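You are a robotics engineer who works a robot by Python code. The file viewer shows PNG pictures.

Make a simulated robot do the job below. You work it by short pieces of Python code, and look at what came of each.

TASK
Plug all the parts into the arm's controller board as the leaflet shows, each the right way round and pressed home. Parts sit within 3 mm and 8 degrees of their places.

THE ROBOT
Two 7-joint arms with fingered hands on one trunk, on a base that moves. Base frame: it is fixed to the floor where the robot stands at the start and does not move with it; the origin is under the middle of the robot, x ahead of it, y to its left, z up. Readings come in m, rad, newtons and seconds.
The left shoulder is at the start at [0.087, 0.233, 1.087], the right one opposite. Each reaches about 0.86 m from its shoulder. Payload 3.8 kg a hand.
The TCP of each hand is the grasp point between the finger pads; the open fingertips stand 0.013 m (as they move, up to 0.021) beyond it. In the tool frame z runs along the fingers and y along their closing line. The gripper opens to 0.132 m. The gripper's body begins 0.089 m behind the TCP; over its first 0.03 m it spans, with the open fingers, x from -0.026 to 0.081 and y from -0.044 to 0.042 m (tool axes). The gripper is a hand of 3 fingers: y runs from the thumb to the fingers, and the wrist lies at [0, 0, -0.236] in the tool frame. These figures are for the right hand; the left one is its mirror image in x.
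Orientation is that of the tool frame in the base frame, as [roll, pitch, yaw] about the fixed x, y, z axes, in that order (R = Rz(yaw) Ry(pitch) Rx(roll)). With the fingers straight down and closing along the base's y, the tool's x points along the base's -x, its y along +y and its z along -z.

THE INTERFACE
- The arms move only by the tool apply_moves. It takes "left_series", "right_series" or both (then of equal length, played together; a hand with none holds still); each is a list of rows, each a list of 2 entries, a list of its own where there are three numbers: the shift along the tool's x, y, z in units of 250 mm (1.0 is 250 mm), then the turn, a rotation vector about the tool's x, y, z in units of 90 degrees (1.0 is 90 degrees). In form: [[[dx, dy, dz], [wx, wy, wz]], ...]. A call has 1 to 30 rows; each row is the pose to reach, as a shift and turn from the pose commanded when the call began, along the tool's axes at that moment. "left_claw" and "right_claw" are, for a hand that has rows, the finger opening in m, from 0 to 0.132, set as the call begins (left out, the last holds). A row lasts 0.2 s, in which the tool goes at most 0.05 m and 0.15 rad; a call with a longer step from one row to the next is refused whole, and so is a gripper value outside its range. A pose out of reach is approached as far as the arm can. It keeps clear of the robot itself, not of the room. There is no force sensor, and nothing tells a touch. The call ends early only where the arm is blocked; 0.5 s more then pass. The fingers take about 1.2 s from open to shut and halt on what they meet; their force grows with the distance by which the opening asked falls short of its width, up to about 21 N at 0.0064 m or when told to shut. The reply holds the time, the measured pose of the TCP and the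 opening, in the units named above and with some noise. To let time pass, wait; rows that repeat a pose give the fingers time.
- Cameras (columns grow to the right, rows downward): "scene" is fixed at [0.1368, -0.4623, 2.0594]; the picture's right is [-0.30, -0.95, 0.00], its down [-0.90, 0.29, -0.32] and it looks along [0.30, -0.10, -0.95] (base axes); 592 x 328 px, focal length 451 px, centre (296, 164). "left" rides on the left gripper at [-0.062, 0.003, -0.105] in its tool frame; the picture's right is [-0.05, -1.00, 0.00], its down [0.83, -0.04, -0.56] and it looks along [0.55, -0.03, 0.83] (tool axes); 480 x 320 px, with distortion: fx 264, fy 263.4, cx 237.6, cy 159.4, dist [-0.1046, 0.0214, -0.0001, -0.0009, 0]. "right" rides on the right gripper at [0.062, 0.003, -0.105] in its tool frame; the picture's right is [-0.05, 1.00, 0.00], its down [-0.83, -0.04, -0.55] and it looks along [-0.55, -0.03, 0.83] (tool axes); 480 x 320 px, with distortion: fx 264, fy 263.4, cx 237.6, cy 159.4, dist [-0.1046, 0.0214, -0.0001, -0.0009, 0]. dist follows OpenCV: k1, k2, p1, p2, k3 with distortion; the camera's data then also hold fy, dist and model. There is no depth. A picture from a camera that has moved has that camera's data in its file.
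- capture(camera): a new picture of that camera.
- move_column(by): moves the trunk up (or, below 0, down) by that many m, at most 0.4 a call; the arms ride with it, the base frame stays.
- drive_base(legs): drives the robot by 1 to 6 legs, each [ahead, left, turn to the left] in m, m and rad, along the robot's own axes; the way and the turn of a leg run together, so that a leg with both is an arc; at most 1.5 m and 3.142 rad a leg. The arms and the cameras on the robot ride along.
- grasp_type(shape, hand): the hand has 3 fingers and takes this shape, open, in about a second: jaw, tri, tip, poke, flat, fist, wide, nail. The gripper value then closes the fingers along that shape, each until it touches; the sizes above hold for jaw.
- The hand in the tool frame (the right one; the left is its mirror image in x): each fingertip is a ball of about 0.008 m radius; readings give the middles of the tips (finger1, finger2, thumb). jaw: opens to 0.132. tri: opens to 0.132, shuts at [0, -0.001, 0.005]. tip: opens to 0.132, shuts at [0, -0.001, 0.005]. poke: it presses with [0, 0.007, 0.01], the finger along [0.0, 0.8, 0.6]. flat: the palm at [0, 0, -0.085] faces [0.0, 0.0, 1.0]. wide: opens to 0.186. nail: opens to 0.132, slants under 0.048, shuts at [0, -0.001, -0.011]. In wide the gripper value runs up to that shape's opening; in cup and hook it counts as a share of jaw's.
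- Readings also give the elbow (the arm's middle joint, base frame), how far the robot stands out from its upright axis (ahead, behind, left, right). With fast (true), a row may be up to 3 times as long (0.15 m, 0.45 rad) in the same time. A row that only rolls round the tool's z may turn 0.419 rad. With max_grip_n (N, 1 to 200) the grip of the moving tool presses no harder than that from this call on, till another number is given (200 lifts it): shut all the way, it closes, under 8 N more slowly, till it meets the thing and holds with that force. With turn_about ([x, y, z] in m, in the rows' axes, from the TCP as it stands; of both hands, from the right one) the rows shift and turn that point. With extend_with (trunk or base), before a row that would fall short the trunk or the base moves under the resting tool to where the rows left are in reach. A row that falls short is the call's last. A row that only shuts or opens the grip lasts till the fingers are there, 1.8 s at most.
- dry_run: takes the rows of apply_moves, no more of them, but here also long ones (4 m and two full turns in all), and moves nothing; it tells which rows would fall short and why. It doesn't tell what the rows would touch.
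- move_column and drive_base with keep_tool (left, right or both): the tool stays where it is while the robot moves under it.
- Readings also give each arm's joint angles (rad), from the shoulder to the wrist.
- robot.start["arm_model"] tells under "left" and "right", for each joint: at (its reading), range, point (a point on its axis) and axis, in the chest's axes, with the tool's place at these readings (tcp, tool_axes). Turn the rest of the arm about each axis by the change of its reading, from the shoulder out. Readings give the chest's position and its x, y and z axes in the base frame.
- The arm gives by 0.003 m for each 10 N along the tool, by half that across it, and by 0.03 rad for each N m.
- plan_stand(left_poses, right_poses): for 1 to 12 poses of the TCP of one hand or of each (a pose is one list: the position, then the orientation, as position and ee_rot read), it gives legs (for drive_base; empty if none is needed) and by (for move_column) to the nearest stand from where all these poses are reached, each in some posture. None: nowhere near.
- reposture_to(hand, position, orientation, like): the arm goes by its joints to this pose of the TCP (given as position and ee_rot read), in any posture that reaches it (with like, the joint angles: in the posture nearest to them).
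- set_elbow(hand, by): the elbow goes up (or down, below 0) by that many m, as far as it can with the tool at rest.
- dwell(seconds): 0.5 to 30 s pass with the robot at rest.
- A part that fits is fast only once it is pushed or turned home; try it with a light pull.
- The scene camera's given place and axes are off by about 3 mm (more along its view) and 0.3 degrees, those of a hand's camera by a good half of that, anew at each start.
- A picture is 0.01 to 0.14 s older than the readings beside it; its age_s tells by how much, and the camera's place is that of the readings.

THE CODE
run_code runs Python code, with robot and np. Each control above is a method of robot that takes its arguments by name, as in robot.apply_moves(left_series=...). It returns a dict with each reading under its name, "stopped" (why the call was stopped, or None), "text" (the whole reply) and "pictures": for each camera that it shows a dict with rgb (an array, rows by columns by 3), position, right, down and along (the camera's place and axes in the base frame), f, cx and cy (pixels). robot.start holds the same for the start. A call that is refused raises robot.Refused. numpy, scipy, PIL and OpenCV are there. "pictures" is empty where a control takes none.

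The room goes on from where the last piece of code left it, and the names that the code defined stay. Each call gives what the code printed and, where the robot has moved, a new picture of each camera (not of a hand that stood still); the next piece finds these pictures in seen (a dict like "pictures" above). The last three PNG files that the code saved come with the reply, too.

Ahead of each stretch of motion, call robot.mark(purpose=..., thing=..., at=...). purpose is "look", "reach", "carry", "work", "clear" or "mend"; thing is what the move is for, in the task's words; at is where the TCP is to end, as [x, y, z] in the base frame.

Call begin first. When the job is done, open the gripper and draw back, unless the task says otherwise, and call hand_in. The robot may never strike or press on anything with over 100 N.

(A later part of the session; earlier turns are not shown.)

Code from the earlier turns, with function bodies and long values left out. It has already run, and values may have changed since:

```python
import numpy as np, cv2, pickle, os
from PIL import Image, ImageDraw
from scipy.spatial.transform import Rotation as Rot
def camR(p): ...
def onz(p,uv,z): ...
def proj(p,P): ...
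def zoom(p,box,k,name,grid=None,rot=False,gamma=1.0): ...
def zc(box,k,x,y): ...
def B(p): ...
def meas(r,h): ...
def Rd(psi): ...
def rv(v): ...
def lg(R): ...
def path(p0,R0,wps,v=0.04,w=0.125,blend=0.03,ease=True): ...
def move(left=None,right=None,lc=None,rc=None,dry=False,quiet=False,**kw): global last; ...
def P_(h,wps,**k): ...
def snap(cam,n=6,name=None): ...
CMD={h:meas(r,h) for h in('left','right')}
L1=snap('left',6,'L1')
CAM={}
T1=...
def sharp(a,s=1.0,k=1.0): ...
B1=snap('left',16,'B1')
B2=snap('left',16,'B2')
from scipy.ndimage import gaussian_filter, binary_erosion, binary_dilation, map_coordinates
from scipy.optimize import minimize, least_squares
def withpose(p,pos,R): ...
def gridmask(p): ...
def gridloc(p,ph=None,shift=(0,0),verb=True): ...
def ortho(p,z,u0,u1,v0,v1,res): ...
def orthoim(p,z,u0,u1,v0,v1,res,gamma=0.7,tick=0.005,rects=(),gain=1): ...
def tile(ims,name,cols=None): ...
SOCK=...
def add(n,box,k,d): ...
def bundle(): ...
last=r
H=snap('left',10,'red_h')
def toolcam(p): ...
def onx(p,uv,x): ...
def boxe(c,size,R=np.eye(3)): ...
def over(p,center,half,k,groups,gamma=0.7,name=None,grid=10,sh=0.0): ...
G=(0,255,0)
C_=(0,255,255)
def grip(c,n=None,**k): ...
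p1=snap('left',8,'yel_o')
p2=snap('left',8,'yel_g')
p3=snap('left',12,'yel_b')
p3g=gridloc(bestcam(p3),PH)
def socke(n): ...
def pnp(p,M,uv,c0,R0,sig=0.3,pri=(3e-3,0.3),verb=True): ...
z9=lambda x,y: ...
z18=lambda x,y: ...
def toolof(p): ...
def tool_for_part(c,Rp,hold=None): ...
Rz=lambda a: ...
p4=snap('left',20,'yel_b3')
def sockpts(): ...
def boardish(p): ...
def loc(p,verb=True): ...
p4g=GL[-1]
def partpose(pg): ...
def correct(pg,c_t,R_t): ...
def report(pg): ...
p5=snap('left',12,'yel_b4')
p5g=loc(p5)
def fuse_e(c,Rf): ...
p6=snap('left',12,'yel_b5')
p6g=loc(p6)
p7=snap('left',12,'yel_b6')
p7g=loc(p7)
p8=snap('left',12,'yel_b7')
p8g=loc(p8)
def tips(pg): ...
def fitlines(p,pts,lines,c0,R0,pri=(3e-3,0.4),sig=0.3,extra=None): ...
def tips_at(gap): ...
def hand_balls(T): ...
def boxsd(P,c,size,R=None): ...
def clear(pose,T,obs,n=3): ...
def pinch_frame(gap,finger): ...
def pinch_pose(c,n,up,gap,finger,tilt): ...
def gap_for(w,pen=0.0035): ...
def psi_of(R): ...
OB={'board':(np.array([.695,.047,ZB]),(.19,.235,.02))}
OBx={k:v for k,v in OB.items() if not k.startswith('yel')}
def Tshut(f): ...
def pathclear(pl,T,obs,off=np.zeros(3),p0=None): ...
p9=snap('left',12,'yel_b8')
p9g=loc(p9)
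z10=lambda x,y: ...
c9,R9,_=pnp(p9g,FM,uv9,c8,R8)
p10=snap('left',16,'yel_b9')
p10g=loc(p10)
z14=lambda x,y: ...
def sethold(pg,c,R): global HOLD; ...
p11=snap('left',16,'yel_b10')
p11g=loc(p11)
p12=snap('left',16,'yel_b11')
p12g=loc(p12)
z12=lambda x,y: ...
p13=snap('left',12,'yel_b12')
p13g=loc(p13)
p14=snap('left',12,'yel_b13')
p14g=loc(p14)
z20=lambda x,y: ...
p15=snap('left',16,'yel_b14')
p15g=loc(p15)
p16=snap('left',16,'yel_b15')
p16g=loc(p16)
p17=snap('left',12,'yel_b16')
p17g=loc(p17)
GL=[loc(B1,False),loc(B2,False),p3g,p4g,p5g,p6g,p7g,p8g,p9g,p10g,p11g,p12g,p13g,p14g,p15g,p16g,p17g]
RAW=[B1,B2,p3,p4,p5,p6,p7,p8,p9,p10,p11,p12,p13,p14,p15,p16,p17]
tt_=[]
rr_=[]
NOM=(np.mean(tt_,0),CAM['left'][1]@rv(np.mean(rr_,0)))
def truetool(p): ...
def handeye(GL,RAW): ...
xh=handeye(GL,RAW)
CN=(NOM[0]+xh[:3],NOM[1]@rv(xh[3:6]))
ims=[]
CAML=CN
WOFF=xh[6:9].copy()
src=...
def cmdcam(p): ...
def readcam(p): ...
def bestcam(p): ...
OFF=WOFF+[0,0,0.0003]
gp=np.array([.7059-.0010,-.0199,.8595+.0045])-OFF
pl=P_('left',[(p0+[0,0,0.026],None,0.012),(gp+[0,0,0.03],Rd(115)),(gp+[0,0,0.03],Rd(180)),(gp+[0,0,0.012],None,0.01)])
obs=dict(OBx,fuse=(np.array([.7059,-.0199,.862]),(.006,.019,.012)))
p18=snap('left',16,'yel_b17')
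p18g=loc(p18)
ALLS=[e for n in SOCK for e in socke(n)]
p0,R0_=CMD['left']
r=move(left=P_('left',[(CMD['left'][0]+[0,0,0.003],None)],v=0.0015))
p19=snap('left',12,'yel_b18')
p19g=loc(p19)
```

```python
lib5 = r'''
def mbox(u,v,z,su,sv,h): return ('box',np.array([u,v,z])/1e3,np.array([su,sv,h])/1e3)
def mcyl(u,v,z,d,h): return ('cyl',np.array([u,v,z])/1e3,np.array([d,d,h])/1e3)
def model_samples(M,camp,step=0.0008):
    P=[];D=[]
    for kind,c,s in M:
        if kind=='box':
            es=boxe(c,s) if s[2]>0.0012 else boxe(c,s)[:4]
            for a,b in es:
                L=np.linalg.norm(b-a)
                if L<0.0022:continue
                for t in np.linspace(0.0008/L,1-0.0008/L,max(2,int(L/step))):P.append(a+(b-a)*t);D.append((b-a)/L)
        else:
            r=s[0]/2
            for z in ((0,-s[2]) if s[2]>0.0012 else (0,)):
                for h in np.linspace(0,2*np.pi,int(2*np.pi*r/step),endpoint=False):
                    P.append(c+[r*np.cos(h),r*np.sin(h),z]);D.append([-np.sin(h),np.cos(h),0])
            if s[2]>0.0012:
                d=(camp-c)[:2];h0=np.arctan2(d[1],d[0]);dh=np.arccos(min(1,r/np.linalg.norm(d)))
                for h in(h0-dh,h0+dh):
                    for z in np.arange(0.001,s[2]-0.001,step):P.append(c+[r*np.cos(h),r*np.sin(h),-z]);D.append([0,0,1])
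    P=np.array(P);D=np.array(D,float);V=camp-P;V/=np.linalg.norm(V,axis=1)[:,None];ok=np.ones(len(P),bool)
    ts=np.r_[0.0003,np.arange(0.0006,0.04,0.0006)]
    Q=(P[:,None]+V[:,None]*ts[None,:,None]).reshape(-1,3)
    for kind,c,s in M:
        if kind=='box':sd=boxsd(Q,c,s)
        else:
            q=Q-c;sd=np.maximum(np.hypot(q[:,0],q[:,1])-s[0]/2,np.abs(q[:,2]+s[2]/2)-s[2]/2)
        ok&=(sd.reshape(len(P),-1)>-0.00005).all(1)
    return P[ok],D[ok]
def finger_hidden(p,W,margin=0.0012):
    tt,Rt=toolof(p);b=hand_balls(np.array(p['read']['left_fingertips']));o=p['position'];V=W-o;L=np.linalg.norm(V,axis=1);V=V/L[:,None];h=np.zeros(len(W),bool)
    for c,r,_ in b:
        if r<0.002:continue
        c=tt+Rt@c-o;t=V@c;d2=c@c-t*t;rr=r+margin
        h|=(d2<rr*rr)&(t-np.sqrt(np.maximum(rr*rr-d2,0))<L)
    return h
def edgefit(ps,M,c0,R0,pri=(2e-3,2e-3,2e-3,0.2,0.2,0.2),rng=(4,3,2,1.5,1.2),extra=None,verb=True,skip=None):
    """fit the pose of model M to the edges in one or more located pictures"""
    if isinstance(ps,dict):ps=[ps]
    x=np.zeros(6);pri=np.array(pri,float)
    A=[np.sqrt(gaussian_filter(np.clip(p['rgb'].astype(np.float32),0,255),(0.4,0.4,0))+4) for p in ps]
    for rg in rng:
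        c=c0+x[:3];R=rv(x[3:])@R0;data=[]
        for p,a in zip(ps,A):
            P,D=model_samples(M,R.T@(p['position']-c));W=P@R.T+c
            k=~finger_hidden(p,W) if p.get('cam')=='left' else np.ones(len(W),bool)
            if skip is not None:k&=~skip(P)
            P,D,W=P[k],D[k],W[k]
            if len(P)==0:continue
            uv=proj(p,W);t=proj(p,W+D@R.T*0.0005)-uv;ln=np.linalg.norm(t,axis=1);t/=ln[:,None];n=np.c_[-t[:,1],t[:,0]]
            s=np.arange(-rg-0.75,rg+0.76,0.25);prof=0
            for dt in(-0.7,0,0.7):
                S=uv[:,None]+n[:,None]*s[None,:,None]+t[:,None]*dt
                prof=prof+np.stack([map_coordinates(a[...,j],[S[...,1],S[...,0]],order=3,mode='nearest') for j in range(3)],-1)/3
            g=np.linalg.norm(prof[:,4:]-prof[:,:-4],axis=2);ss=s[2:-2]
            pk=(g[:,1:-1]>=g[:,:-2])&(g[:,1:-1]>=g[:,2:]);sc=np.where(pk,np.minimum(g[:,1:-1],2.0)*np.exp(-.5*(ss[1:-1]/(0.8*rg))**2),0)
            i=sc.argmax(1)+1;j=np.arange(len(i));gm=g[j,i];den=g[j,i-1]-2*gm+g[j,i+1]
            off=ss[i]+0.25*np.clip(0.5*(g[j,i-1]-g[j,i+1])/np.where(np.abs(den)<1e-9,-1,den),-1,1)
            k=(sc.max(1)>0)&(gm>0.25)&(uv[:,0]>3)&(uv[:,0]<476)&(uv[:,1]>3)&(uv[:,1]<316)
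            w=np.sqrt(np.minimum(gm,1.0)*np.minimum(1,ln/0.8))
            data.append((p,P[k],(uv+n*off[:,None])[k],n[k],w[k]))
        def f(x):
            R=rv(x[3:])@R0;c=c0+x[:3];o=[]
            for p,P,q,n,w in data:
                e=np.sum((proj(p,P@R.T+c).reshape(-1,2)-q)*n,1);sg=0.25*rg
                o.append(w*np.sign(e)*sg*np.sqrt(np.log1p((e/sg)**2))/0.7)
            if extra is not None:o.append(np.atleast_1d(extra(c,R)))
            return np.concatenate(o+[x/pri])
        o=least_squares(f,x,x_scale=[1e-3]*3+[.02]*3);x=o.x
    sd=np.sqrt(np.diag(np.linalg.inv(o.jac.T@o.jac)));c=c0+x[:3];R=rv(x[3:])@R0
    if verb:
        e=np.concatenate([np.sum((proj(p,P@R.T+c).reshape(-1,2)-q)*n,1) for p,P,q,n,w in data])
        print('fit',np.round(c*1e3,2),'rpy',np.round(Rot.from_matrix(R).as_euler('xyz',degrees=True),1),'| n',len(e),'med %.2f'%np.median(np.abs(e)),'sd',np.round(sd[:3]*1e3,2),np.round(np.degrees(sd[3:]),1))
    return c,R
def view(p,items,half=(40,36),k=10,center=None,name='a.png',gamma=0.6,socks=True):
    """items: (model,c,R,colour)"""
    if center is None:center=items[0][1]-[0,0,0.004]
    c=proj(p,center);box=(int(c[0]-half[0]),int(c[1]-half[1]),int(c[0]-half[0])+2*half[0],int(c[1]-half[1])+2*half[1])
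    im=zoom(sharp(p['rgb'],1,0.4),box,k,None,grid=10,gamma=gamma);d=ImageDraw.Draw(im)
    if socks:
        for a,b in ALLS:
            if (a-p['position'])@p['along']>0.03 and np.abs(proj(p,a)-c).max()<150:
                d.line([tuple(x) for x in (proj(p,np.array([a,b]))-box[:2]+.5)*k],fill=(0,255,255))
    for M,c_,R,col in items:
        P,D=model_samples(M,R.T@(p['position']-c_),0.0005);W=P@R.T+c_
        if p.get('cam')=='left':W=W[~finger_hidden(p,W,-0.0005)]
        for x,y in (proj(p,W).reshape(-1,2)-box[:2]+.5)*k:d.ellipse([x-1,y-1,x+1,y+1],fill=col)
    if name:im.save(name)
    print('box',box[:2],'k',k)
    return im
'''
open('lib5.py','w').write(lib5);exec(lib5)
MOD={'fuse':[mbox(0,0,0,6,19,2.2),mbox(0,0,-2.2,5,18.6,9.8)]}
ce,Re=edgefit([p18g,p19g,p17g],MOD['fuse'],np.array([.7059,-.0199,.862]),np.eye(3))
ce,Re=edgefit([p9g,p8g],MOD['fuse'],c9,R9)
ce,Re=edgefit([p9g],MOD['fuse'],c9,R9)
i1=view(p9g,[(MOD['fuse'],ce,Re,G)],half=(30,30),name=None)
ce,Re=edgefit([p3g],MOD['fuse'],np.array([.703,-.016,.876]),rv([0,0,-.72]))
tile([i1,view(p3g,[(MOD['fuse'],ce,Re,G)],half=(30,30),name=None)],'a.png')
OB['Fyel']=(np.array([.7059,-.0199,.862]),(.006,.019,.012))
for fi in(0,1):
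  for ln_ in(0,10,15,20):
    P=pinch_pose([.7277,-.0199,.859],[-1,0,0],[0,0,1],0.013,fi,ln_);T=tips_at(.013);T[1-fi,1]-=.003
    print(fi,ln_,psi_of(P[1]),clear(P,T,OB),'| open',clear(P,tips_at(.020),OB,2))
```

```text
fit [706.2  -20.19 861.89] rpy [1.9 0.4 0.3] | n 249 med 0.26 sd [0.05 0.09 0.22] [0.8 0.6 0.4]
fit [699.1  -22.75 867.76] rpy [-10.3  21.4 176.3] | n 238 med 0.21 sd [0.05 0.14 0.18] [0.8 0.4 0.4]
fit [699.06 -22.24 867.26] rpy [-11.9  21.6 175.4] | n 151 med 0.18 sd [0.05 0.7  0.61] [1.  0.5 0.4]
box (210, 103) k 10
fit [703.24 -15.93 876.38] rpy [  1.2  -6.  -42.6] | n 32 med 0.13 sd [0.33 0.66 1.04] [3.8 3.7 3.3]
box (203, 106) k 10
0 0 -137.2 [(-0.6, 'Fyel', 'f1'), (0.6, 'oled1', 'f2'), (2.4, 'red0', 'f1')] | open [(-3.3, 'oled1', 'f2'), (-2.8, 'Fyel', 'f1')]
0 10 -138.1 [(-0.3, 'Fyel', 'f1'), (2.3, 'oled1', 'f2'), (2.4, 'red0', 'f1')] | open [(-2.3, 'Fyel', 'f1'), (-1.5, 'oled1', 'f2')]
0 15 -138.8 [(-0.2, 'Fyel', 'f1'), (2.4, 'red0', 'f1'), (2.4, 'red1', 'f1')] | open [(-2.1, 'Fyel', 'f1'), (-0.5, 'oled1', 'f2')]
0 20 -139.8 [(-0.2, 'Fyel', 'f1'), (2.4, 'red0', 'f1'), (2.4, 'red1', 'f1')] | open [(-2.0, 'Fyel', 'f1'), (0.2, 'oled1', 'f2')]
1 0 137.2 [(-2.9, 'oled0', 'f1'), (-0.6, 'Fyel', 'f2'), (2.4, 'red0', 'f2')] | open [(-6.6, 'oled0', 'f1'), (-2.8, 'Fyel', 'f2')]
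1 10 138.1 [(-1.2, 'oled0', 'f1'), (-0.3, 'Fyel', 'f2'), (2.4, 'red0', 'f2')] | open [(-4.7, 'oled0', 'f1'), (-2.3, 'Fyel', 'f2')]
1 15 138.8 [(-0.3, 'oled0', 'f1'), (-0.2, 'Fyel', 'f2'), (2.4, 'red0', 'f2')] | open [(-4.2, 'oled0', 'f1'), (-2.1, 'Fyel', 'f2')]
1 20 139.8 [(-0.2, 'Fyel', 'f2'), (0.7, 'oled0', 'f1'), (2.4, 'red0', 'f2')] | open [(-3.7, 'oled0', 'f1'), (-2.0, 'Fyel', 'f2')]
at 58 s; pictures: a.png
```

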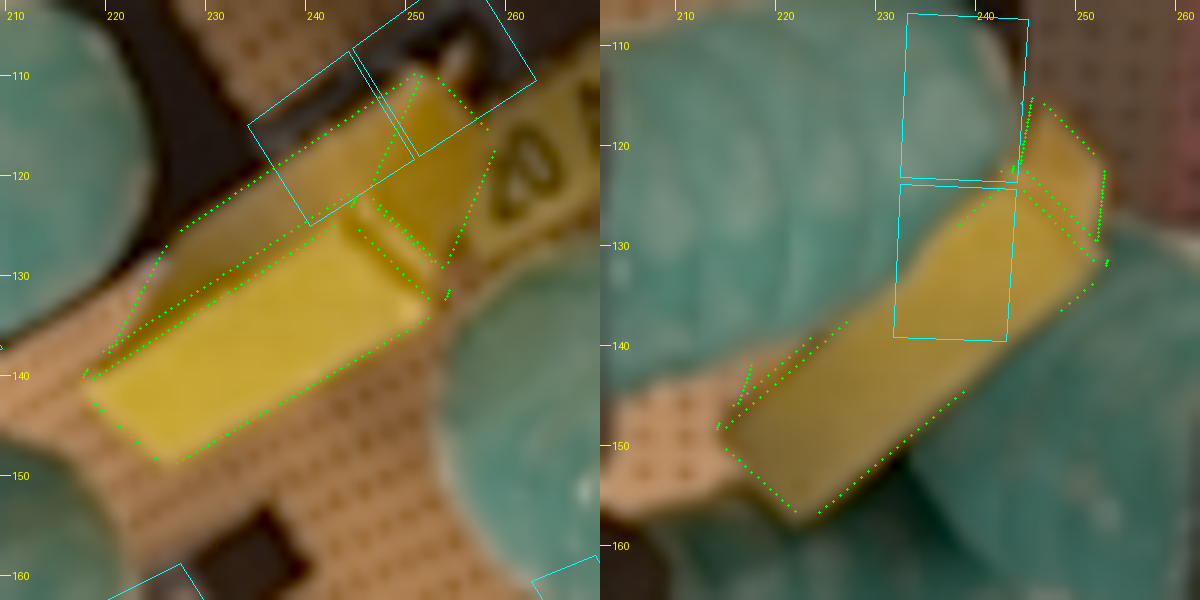

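```python
src=open('lib5.py').read().replace("def finger_hidden(p,W,margin=0.0012)","def finger_hidden(p,W,margin=0.0002)").replace("(t-np.sqrt(np.maximum(rr*rr-d2,0))<L)","(t-np.sqrt(np.maximum(rr*rr-d2,0))<L-0.001)");open('lib5.py','w').write(src);exec(src)
TRAY={'tray':(np.array([.692,-.267,.823]),(.224,.26,.004))}
def tb(n,u,v,z,su,sv,h,yaw=0):TRAY[n]=(np.array([u,v,z])/1e3,np.array([su,sv,h])/1e3,Rz(yaw))
tb('red',601.9,-172.4,843.3,6,19,12);tb('hred',601.9,-172.4,831.3,6.3,19.5,8.3);tb('hyel',601.9,-212.3,831.3,6.3,19.5,8.3)
tb('buzz',602.1,-252.3,843.8,16,16,20)
for i,v in enumerate((-292.3,-332.3,-372.3)):tb('X%d'%(i+1),601.7,v,845.3,13.5,15.5,14);tb('hX%d'%(i+1),601.7,v,831.3,6.5,18.5,8.3)
for i,v in enumerate((-167.3,-209.3,-251.3)):tb('C%d'%(i+1),772.2,v,856.7,15,15,33)
def smooth_turn(p0,R0,p1,R1,dpsi):
    """waypoints that turn by dpsi (deg) about the vertical, the rest of the turn spread evenly"""
    n=max(1,int(np.ceil(abs(dpsi)/60)));rest=lg((Rz(dpsi)@R0).T@R1)
    return [(p0+(p1-p0)*k/n,Rz(dpsi*k/n)@R0@rv(rest*k/n)) for k in range(1,n+1)]
Pg=pinch_pose([.6019,-.1724,.8403],[-1,0,0],[0,0,1],0.013,0,15)
p0,R0_=CMD['left'];hov=Pg[0]-OFF+[0,0,0.02]
pl=P_('left',[(p0+[0,0,0.001],None,0.0007),(p0+[0,0,0.028],None,0.02)]+smooth_turn(p0+[0,0,0.028],R0_,hov+[0,0,0.015],Pg[1],41)+[(hov,None,0.015)])
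print(pathclear(pl[3:],tips_at(.028),{**OB,**TRAY},OFF,p0=pl[2]),clear(Pg,tips_at(.028),TRAY));r=move(left=pl,dry=True)
robot.mark(purpose='reach',thing='red fuse',at=B(Pg[0]-OFF))
r=move(left=pl,lc=0.012,max_grip_n=200)
h=bestcam(snap('left',10,'red_h2'))
zfix=lambda z,s=3e-4:(lambda c,R:np.r_[(c[2]-z)/s,R[:2,2]/0.02])
c,R=edgefit(h,MOD['fuse'],np.array([.6019,-.1724,.8433]),np.eye(3),extra=zfix(.8433));view(h,[(MOD['fuse'],c,R,G)],socks=False)
```

```text
((10.8, 'red', 'th'), (10.8, 'red', 'th')) [(3.1, 'red', 'th'), (4.1, 'tray', 'th'), (4.6, 'hyel', 'f2')]
12 rows; every row is in reach
left fingertips at the last pose, as now bent (base frame): [[0.524, -0.322, 0.862], [0.535, -0.343, 0.865], [0.546, -0.324, 0.861]]
t 61.5 stopped None chest [0.1857, -0.3891, 1.0761]
left T [ 0.6053 -0.1743  0.8665] err mm [ 0.5  0.9 -0.2] rot err deg [ 0.12 -0.15  0.14] open 0.0118 q [2.049, 1.47, -1.552, 2.351, -1.306, 1.108, 1.991]
fit [ 602.75 -173.03  843.17] rpy [ 0.1 -0.5  0.5] | n 139 med 0.31 sd [0.12 0.18 0.29] [0.7 0.6 0.6]
box (208, 75) k 10
at 62 s; pictures: scene, left, a.png
```

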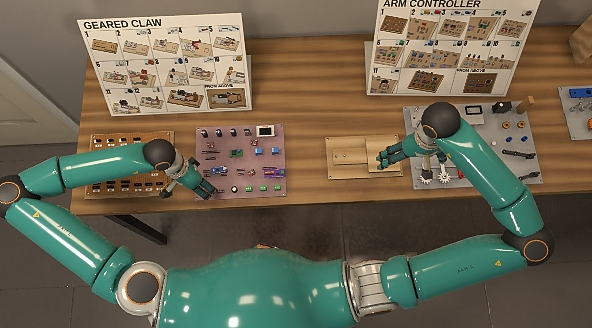

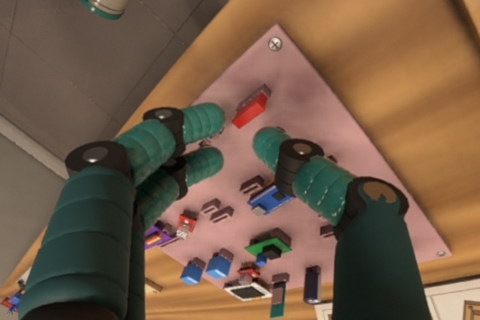

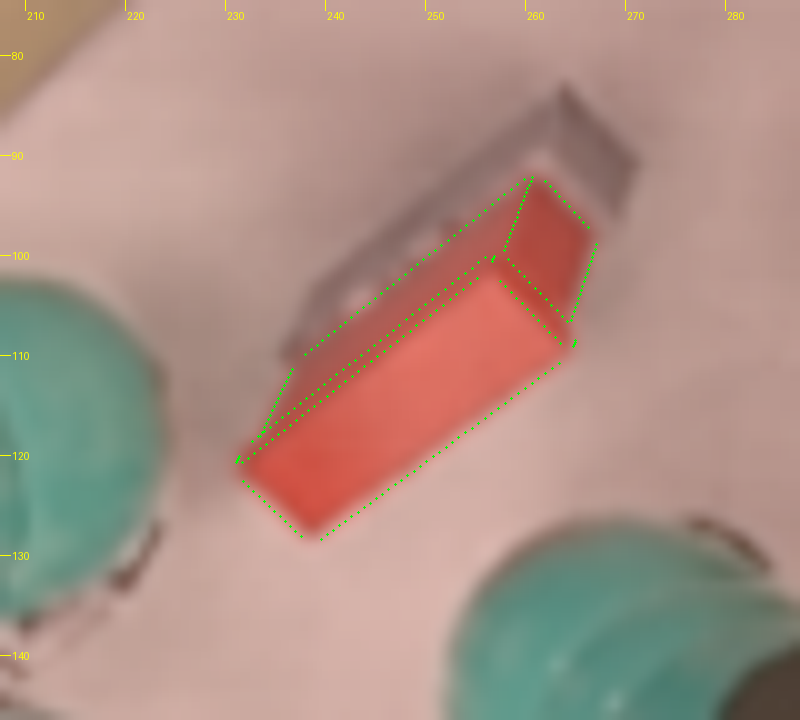

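```python
def tocmd(pg,P):
    """command that puts the tool at pose P as the picture's frame has it"""
    tt,Rt=toolof(pg);p0,R0=pg['cmd'];return P[0]+p0-tt,P[1]@Rt.T@R0
Pg=tocmd(h,pinch_pose(c-[0,0,.003],[-1,0,0],[0,0,1],0.013,0,15))
r=move(left=P_('left',[(Pg[0]+[0,0,.012],Pg[1]),Pg],v=0.009),quiet=True)
r=move(left=[CMD['left']]*7,lc=0.0,max_grip_n=16);print(r['left_fingertips'])
g1=bestcam(snap('left',12,'red_g'));tips(g1)
c1,R1=edgefit(g1,MOD['fuse'],c,R,extra=lambda c_,R_:[(c_[2]-.8433)/4e-4]);view(g1,[(MOD['fuse'],c1,R1,G)],socks=False)
```

```text
t 64.5 stopped None chest [0.1864, -0.3922, 1.0715]
left T [ 0.6061 -0.1764  0.8476] err mm [ 0.7 -0.3  0.5] rot err deg [ 0.2  -0.29  0.21] open 0.0 q [2.065, 1.456, -1.618, 2.351, -1.347, 1.061, 1.997]
[[-0.0125, 0.0075, 0.0054], [0.0119, 0.0024, 0.0027], [-0.0005, -0.0048, 0.0025]]
tips [[592.6, -174.5, 840.4], [613.0, -188.2, 845.3], [609.9, -174.5, 842.1]]
fit [ 602.31 -175.24  843.43] rpy [-1.4 -3.7 -0.8] | n 86 med 0.33 sd [0.16 0.25 0.36] [1.1 1.  0.8]
box (196, 95) k 10
at 65 s; pictures: scene, left, a.png
```

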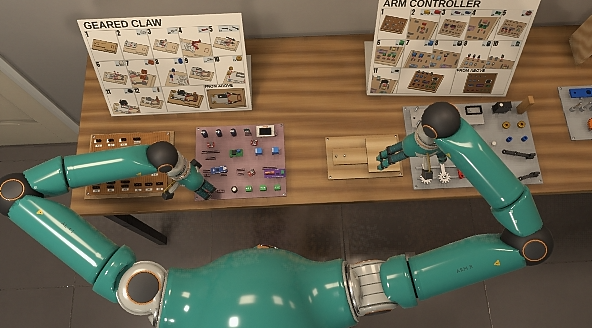

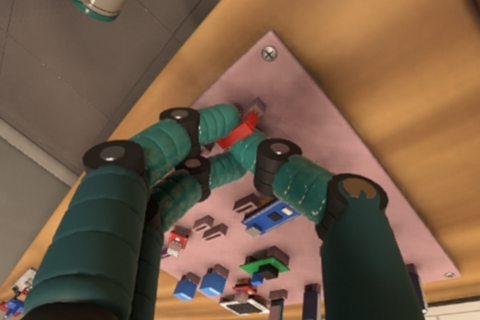

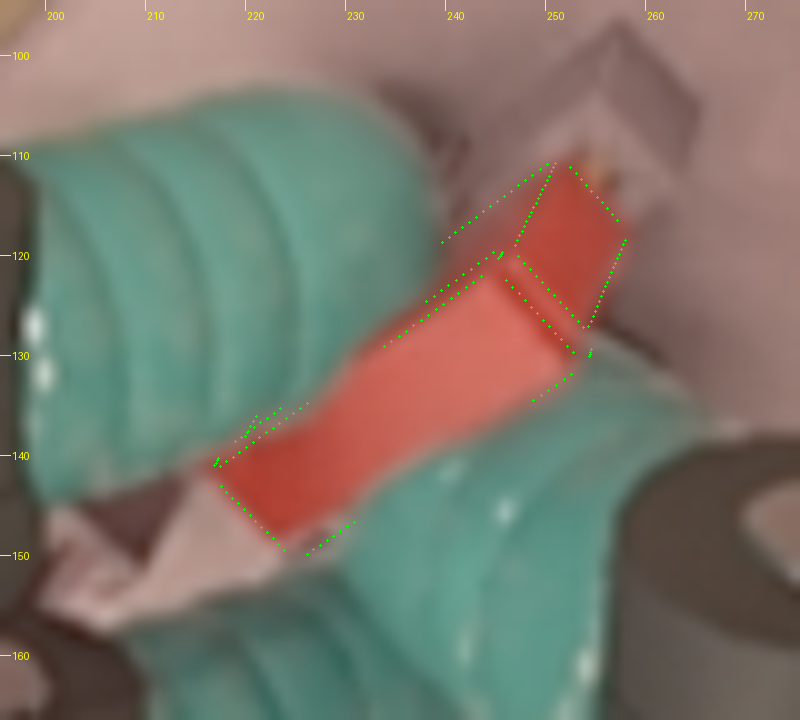

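```python
zz=lambda x,y:zc((196,95),10,x,y)
print('holder foot corners',onz(g1,zz(617,18),.823),onz(g1,zz(702,108),.823),'top',onz(g1,zz(596,92),.8313))
zz0=lambda x,y:zc((208,75),10,x,y)
print('before',onz(h,zz0(562,80),.823),onz(h,zz0(642,160),.823))
c1,R1=edgefit(g1,MOD['fuse'],c+[0,0,.002],R,extra=lambda c_,R_:((c_+R_@[0,0,-.014])[:2]-c[:2])/5e-4)
sethold(g1,c1,R1)
p0,R0_=CMD['left'];tp=tool_for_part([.7277,-.0199,.8735],np.eye(3));hov=tp[0]-OFF
pl=P_('left',[(p0+[0,0,.010],None,0.007),(p0+[0,0,.04],None,0.025),(hov+[0,0,.02],tp[1]),(hov,None,0.011)])
T_=np.array(last['left_fingertips']);print(pathclear(pl[3:],T_,OB,OFF,p0=pl[2]))
robot.mark(purpose='carry',thing='red fuse',at=B(hov-[0,0,.0115]))
r=move(left=pl);print(r['left_fingertips'])
b=loc(snap('left',14,'red_b'));c,R=report(b)
c,R=edgefit(b,MOD['fuse'],c,R,pri=(6e-4,6e-4,6e-4,.1,.1,.1));view(b,[(MOD['fuse'],c,R,G)])
```

```text
holder foot corners [ 0.5993 -0.1631  0.823 ] [ 0.6056 -0.1632  0.823 ] top [ 0.5993 -0.1624  0.8313]
before [ 0.5993 -0.1627  0.823 ] [ 0.6056 -0.1624  0.823 ]
fit [ 601.49 -174.35  845.56] rpy [ 3.9 -4.9  0. ] | n 100 med 0.26 sd [0.19 0.34 0.52] [0.8 0.8 0.7]
((3.6, 'Fyel', 'f1'), (3.6, 'Fyel', 'f1'))
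t 67.0 stopped None chest [0.1858, -0.3905, 1.0757]
left T [ 0.7335 -0.0206  0.8748] err mm [1.1 1.  0.2] rot err deg [ 0.16 -0.35  0.11] open 0.0 q [1.941, 1.538, -1.553, 1.653, -0.998, 1.363, 1.187]
[[-0.0125, 0.0075, 0.0054], [0.0119, 0.0024, 0.0027], [-0.0003, -0.0046, 0.0034]]
cell 0 0 cost 0.283 next 0.327 | tool-cmd mm [ 1.18 -0.52 -1.45] deg [ 0.11 -0.23  0.14]
part [728.17 -19.2  873.26] [ 0.1 -0.2  0.1]
fit [728.15 -19.06 873.01] rpy [-2.2  1.  -0.7] | n 91 med 0.30 sd [0.14 0.32 0.42] [0.9 0.8 0.7]
box (196, 95) k 10
at 67 s; pictures: scene, left, a.png
```

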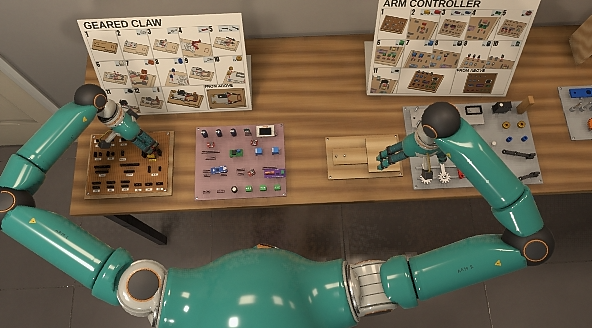

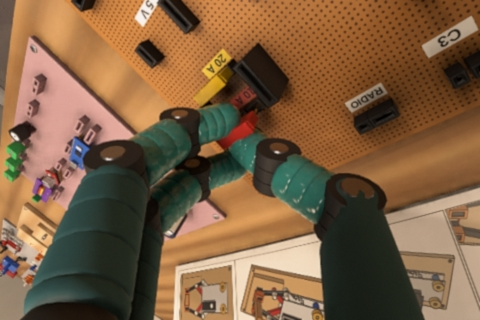

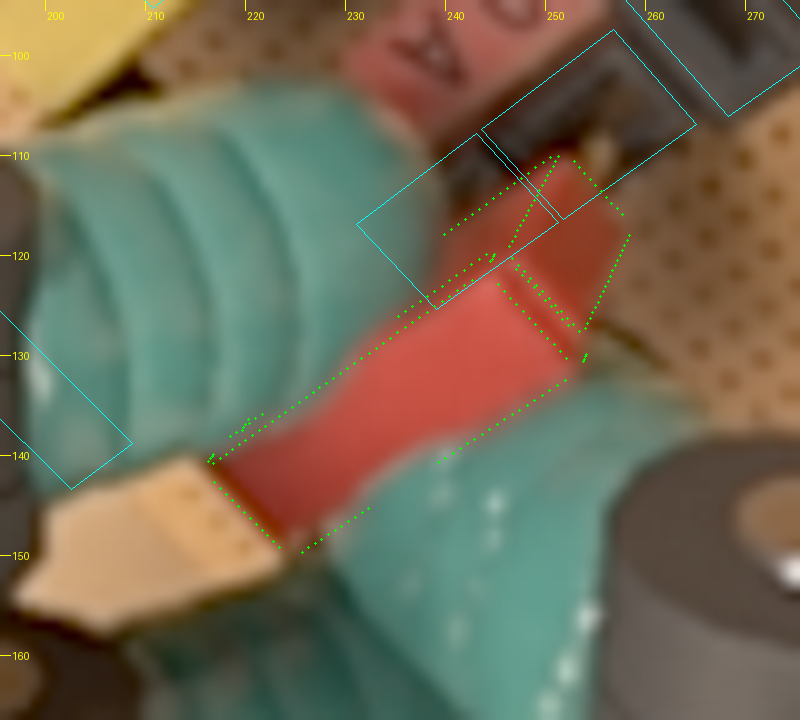

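```python
c0,R0_=partpose(b);R=rv(lg(R@R0_.T)*0.7)@R0_;sethold(b,c,R)
t1=correct(b,[.7277,-.0199,.8712],np.eye(3));t2=correct(b,[.7277,-.0199,.8645],np.eye(3))
r=move(left=P_('left',[t1,t2],v=0.003,w=0.05));print(r['left_fingertips'])
b=loc(snap('left',12,'red_b2'));c,R=report(b)
c,R=edgefit(b,MOD['fuse'],c,R,pri=(1e-3,1e-3,1e-3,.1,.1,.1),extra=lambda c_,R_:((c_+R_@[0,0,-.017])[:2]-[.7277,-.0199])/6e-4);view(b,[(MOD['fuse'],c,R,G)]);print(clear(toolof(b),np.array(r['left_fingertips']),OB))
```

```text
t 68.2 stopped None chest [0.1856, -0.3907, 1.0758]
left T [ 0.7326 -0.0218  0.8685] err mm [0.6 0.7 2.4] rot err deg [-0.07 -0.25  0.48] open 0.0 q [1.937, 1.539, -1.559, 1.677, -1.03, 1.339, 1.22]
[[-0.0125, 0.0075, 0.0054], [0.0119, 0.0024, 0.0027], [-0.0003, -0.0046, 0.0034]]
cell 0 0 cost 0.278 next 0.307 | tool-cmd mm [ 1.4  -0.52  0.76] deg [-0.09 -0.29  0.35]
part [727.91 -19.93 866.69] [-0.2 -0.1  0.2]
fit [727.05 -19.74 867.39] rpy [-1.3 -2.7 -1.3] | n 97 med 0.28 sd [0.17 0.33 0.46] [0.8 0.8 0.8]
box (195, 95) k 10
[(1.4, 'Fyel', 'f1'), (3.4, 'red0', 'th'), (3.7, 'red1', 'th')]
at 68 s; pictures: scene, left, a.png
```

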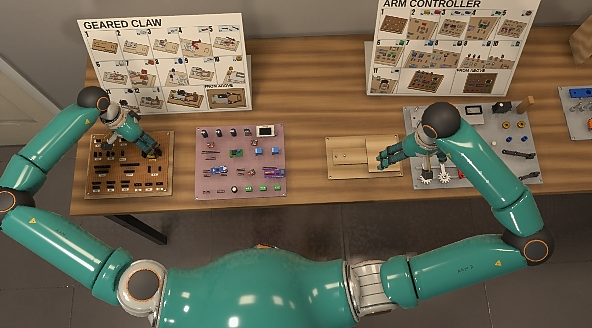

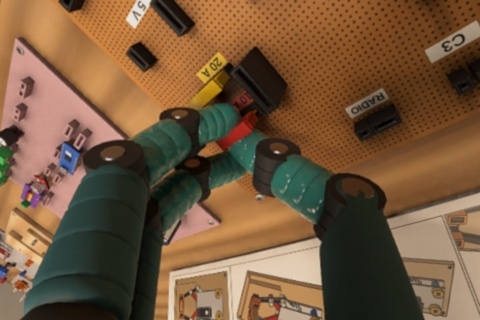

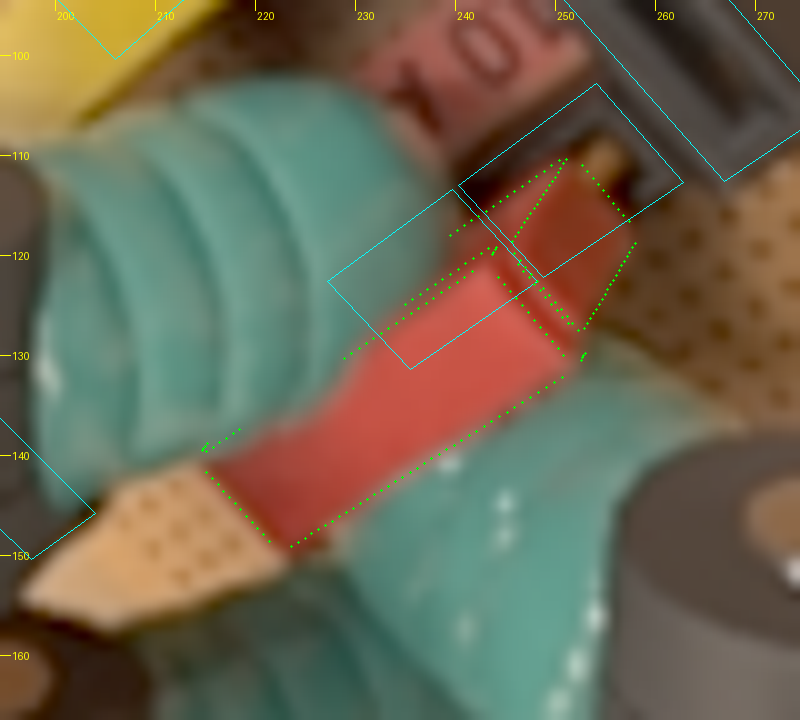

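```python
p0,R0_=CMD['left']
robot.mark(purpose='work',thing='red fuse',at=B(p0+[0,0,-.003]))
r=move(left=P_('left',[(p0+[-0.0006,0,-.009],None)],v=0.003),max_grip_n=200);print(r['left_fingertips'])
b=loc(snap('left',12,'red_b3'));c,R=report(b)
insock=lambda u,v,d:(lambda c_,R_:((c_+R_@[0,0,-d])[:2]-[u,v])/4e-4)
c,R=edgefit(b,MOD['fuse'],np.array([.7277,-.0199,c[2]+.001]),np.eye(3),pri=(1e-3,1e-3,2e-3,.1,.1,.05),extra=insock(.7277,-.0199,.015));view(b,[(MOD['fuse'],c,R,G)]);tips(b);print(clear(toolof(b),np.array(r['left_fingertips']),OB))
```

```text
t 69.3 stopped None chest [0.1854, -0.3907, 1.0758]
left T [ 0.7321 -0.0241  0.8633] err mm [ 0.7 -1.6  6.2] rot err deg [-0.15 -0.33  0.37] open 0.0 q [1.927, 1.534, -1.56, 1.676, -1.033, 1.326, 1.216]
[[-0.0125, 0.0075, 0.0054], [0.012, 0.0007, 0.0025], [-0.0003, -0.0048, 0.0024]]
cell 0 0 cost 0.269 next 0.299 | tool-cmd mm [ 2.44 -0.97  4.25] deg [-0.14 -0.35  0.39]
part [728.35 -20.38 861.18] [-0.2 -0.1  0.3]
fit [727.19 -20.   863.54] rpy [ 0.1 -2.  -1.6] | n 107 med 0.31 sd [0.15 0.29 0.4 ] [0.8 0.8 0.7]
box (193, 96) k 10
tips [[719.1, -21.0, 856.9], [741.3, -33.2, 860.7], [736.7, -20.9, 857.6]]
[(-0.3, 'Fyel', 'f1'), (0.5, 'red1', 'f1'), (0.6, 'red0', 'f1')]
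at 69 s; pictures: scene, left, a.png
```

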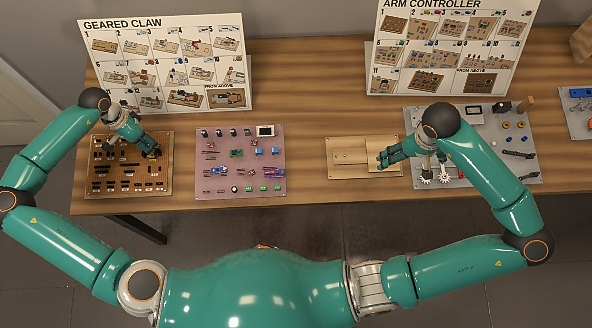

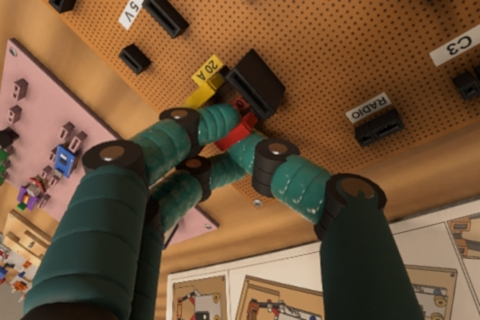

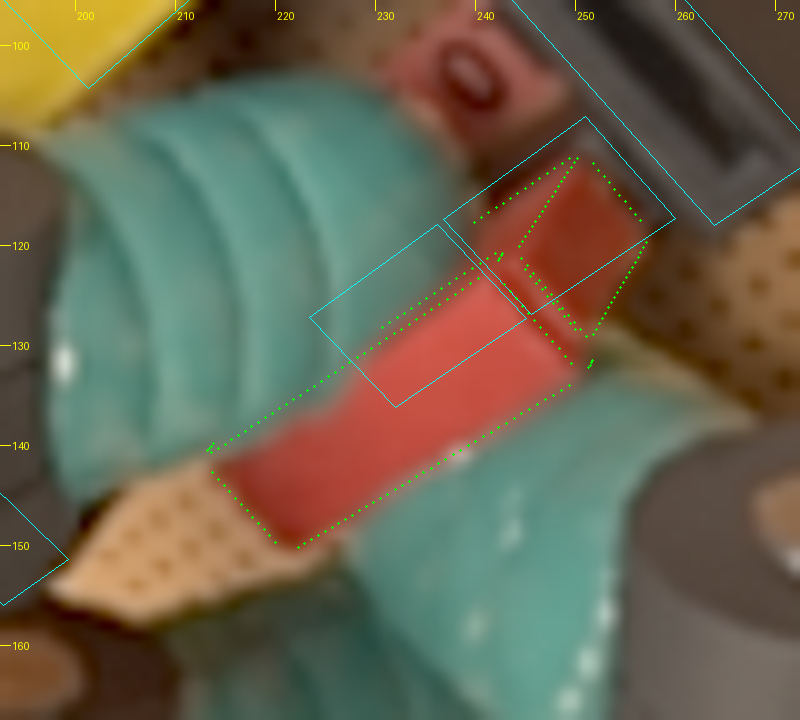

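```python
p0,R0_=CMD['left'];n0=p0+[0.0006,0,.0055]
r=move(left=[(p0+[0,0,.003],R0_),(n0,R0_)],quiet=True)
r=move(left=[(n0,R0_),(n0+[0,0,.002],R0_),(n0+[0,0,.0055],R0_)],lc=0.005);print(r['left_fingertips'])
n1=CMD['left'][0]
r=move(left=[(n1,R0_)]*4+path(n1,R0_,[(n1+[-0.0009,0,-.0125],None)],v=0.004),lc=0.0);print(r['left_fingertips'])
b=loc(snap('left',12,'red_b4'))
c,R=edgefit(b,MOD['fuse'],np.array([.7277,-.0199,.8625]),np.eye(3),pri=(1e-3,1e-3,2e-3,.1,.1,.05),extra=insock(.7277,-.0199,.015));view(b,[(MOD['fuse'],c,R,G)]);tips(b);print(clear(toolof(b),np.array(r['left_fingertips']),OB))
```

```text
t 71.6 stopped None chest [0.1858, -0.3905, 1.0757]
left T [ 0.7327 -0.0215  0.8697] err mm [0.7 1.  1.6] rot err deg [-0.03 -0.13  0.36] open 0.0052 q [1.934, 1.538, -1.552, 1.674, -1.03, 1.346, 1.22]
[[-0.0122, 0.012, 0.0044], [0.0118, 0.0049, 0.0035], [0.0004, -0.0083, 0.0025]]
t 73.8 stopped None chest [0.185, -0.3902, 1.0767]
left T [ 0.733  -0.0224  0.8622] err mm [1.9 0.1 6.6] rot err deg [-0.11 -0.29  0.31] open 0.0 q [1.918, 1.532, -1.553, 1.674, -1.035, 1.326, 1.215]
[[-0.0123, 0.0057, 0.003], [0.012, -0.0006, 0.0033], [-0.0004, -0.0055, 0.0019]]
cell 0 0 cost 0.266 next 0.288 | tool-cmd mm [ 2.47 -0.66  4.51] deg [-0.16 -0.31  0.39]
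fit [727.67 -20.15 862.01] rpy [ 1.3 -0.5 -0.6] | n 85 med 0.21 sd [0.17 0.3  0.42] [0.7 0.9 0.7]
box (194, 97) k 10
tips [[720.6, -19.0, 857.4], [741.9, -32.3, 858.3], [736.9, -19.9, 856.6]]
[(0.1, 'red0', 'f1'), (0.2, 'red1', 'f1'), (1.3, 'Fyel', 'f1')]
at 74 s; pictures: scene, a.png
```

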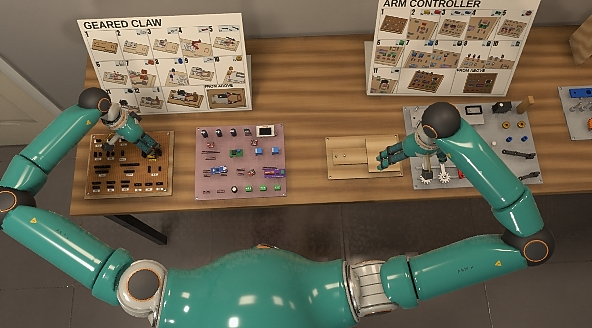

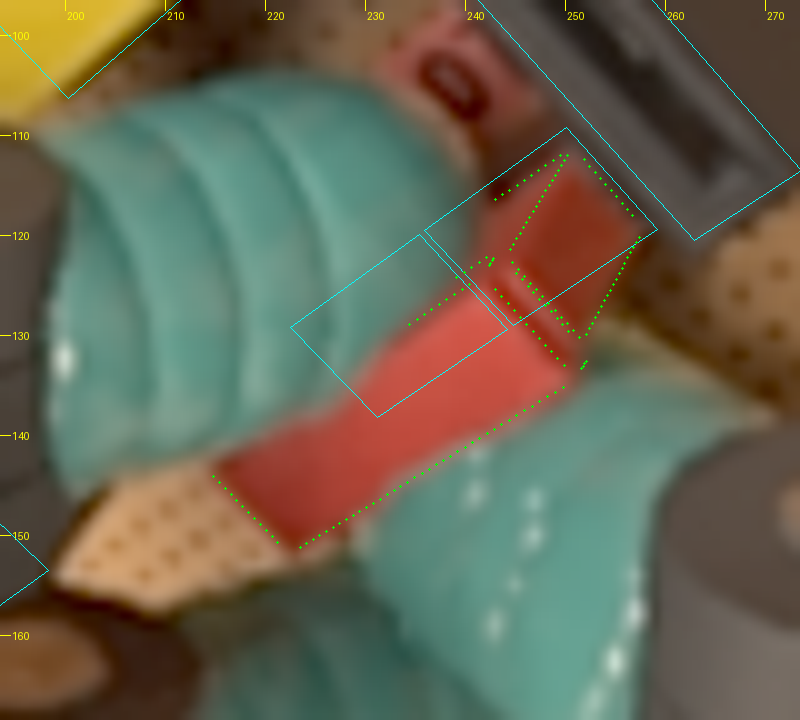

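```python
p0,R0_=CMD['left']
r=move(left=P_('left',[(p0+[0.0009,0,.006],None),(p0+[0.0009,0,.0095],None,0.002)],v=0.003),lc=0.0,max_grip_n=3);print(r['left_fingertips'])
b=loc(snap('left',12,'red_b5'))
c,R=edgefit(b,MOD['fuse'],np.array([.7277,-.0199,.8625]),np.eye(3),pri=(1e-3,1e-3,2e-3,.1,.1,.05),extra=insock(.7277,-.0199,.015));tips(b)
# meanwhile: the loose boards, from all tray pictures
i1=view(b,[(MOD['fuse'],c,R,G)],k=7)
i2=zoom(sharp(p1['rgb'],1,.5),(320,75,400,185),9,None,grid=10,gamma=0.7);i3=zoom(sharp(h['rgb'],1,.5),(235,170,305,225),12,None,grid=10,gamma=0.7)
tile([i2,i3],'b.png')
tile([zoom(sharp(q['rgb'],1,.5),bx,k_,None,grid=10,gamma=0.7) for q,bx,k_ in((p1,(255,265,310,320),11),(h,(135,215,185,260),12),(T1,(165,225,220,305),8))],'c.png')
```

```text
t 75.3 stopped None chest [0.186, -0.3915, 1.0752]
left T [ 0.7322 -0.0226  0.8654] err mm [ 0.2 -0.1  0.3] rot err deg [-0.07 -0.17  0.19] open 0.0 q [1.923, 1.536, -1.548, 1.677, -1.035, 1.337, 1.22]
[[-0.0118, 0.0071, 0.0051], [0.0116, 0.0018, 0.0042], [-0.0003, -0.0066, 0.0033]]
cell 0 0 cost 0.271 next 0.298 | tool-cmd mm [ 1.17 -0.52 -1.6 ] deg [-0.08 -0.2   0.29]
fit [728.16 -19.94 862.17] rpy [0.7 1.3 0.1] | n 91 med 0.24 sd [0.17 0.29 0.42] [0.8 0.7 0.9]
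tips [[719.3, -20.7, 859.3], [739.4, -33.7, 861.5], [737.2, -19.6, 858.3]]
box (198, 95) k 7
at 75 s; pictures: scene, left, a.png, b.png, c.png
```

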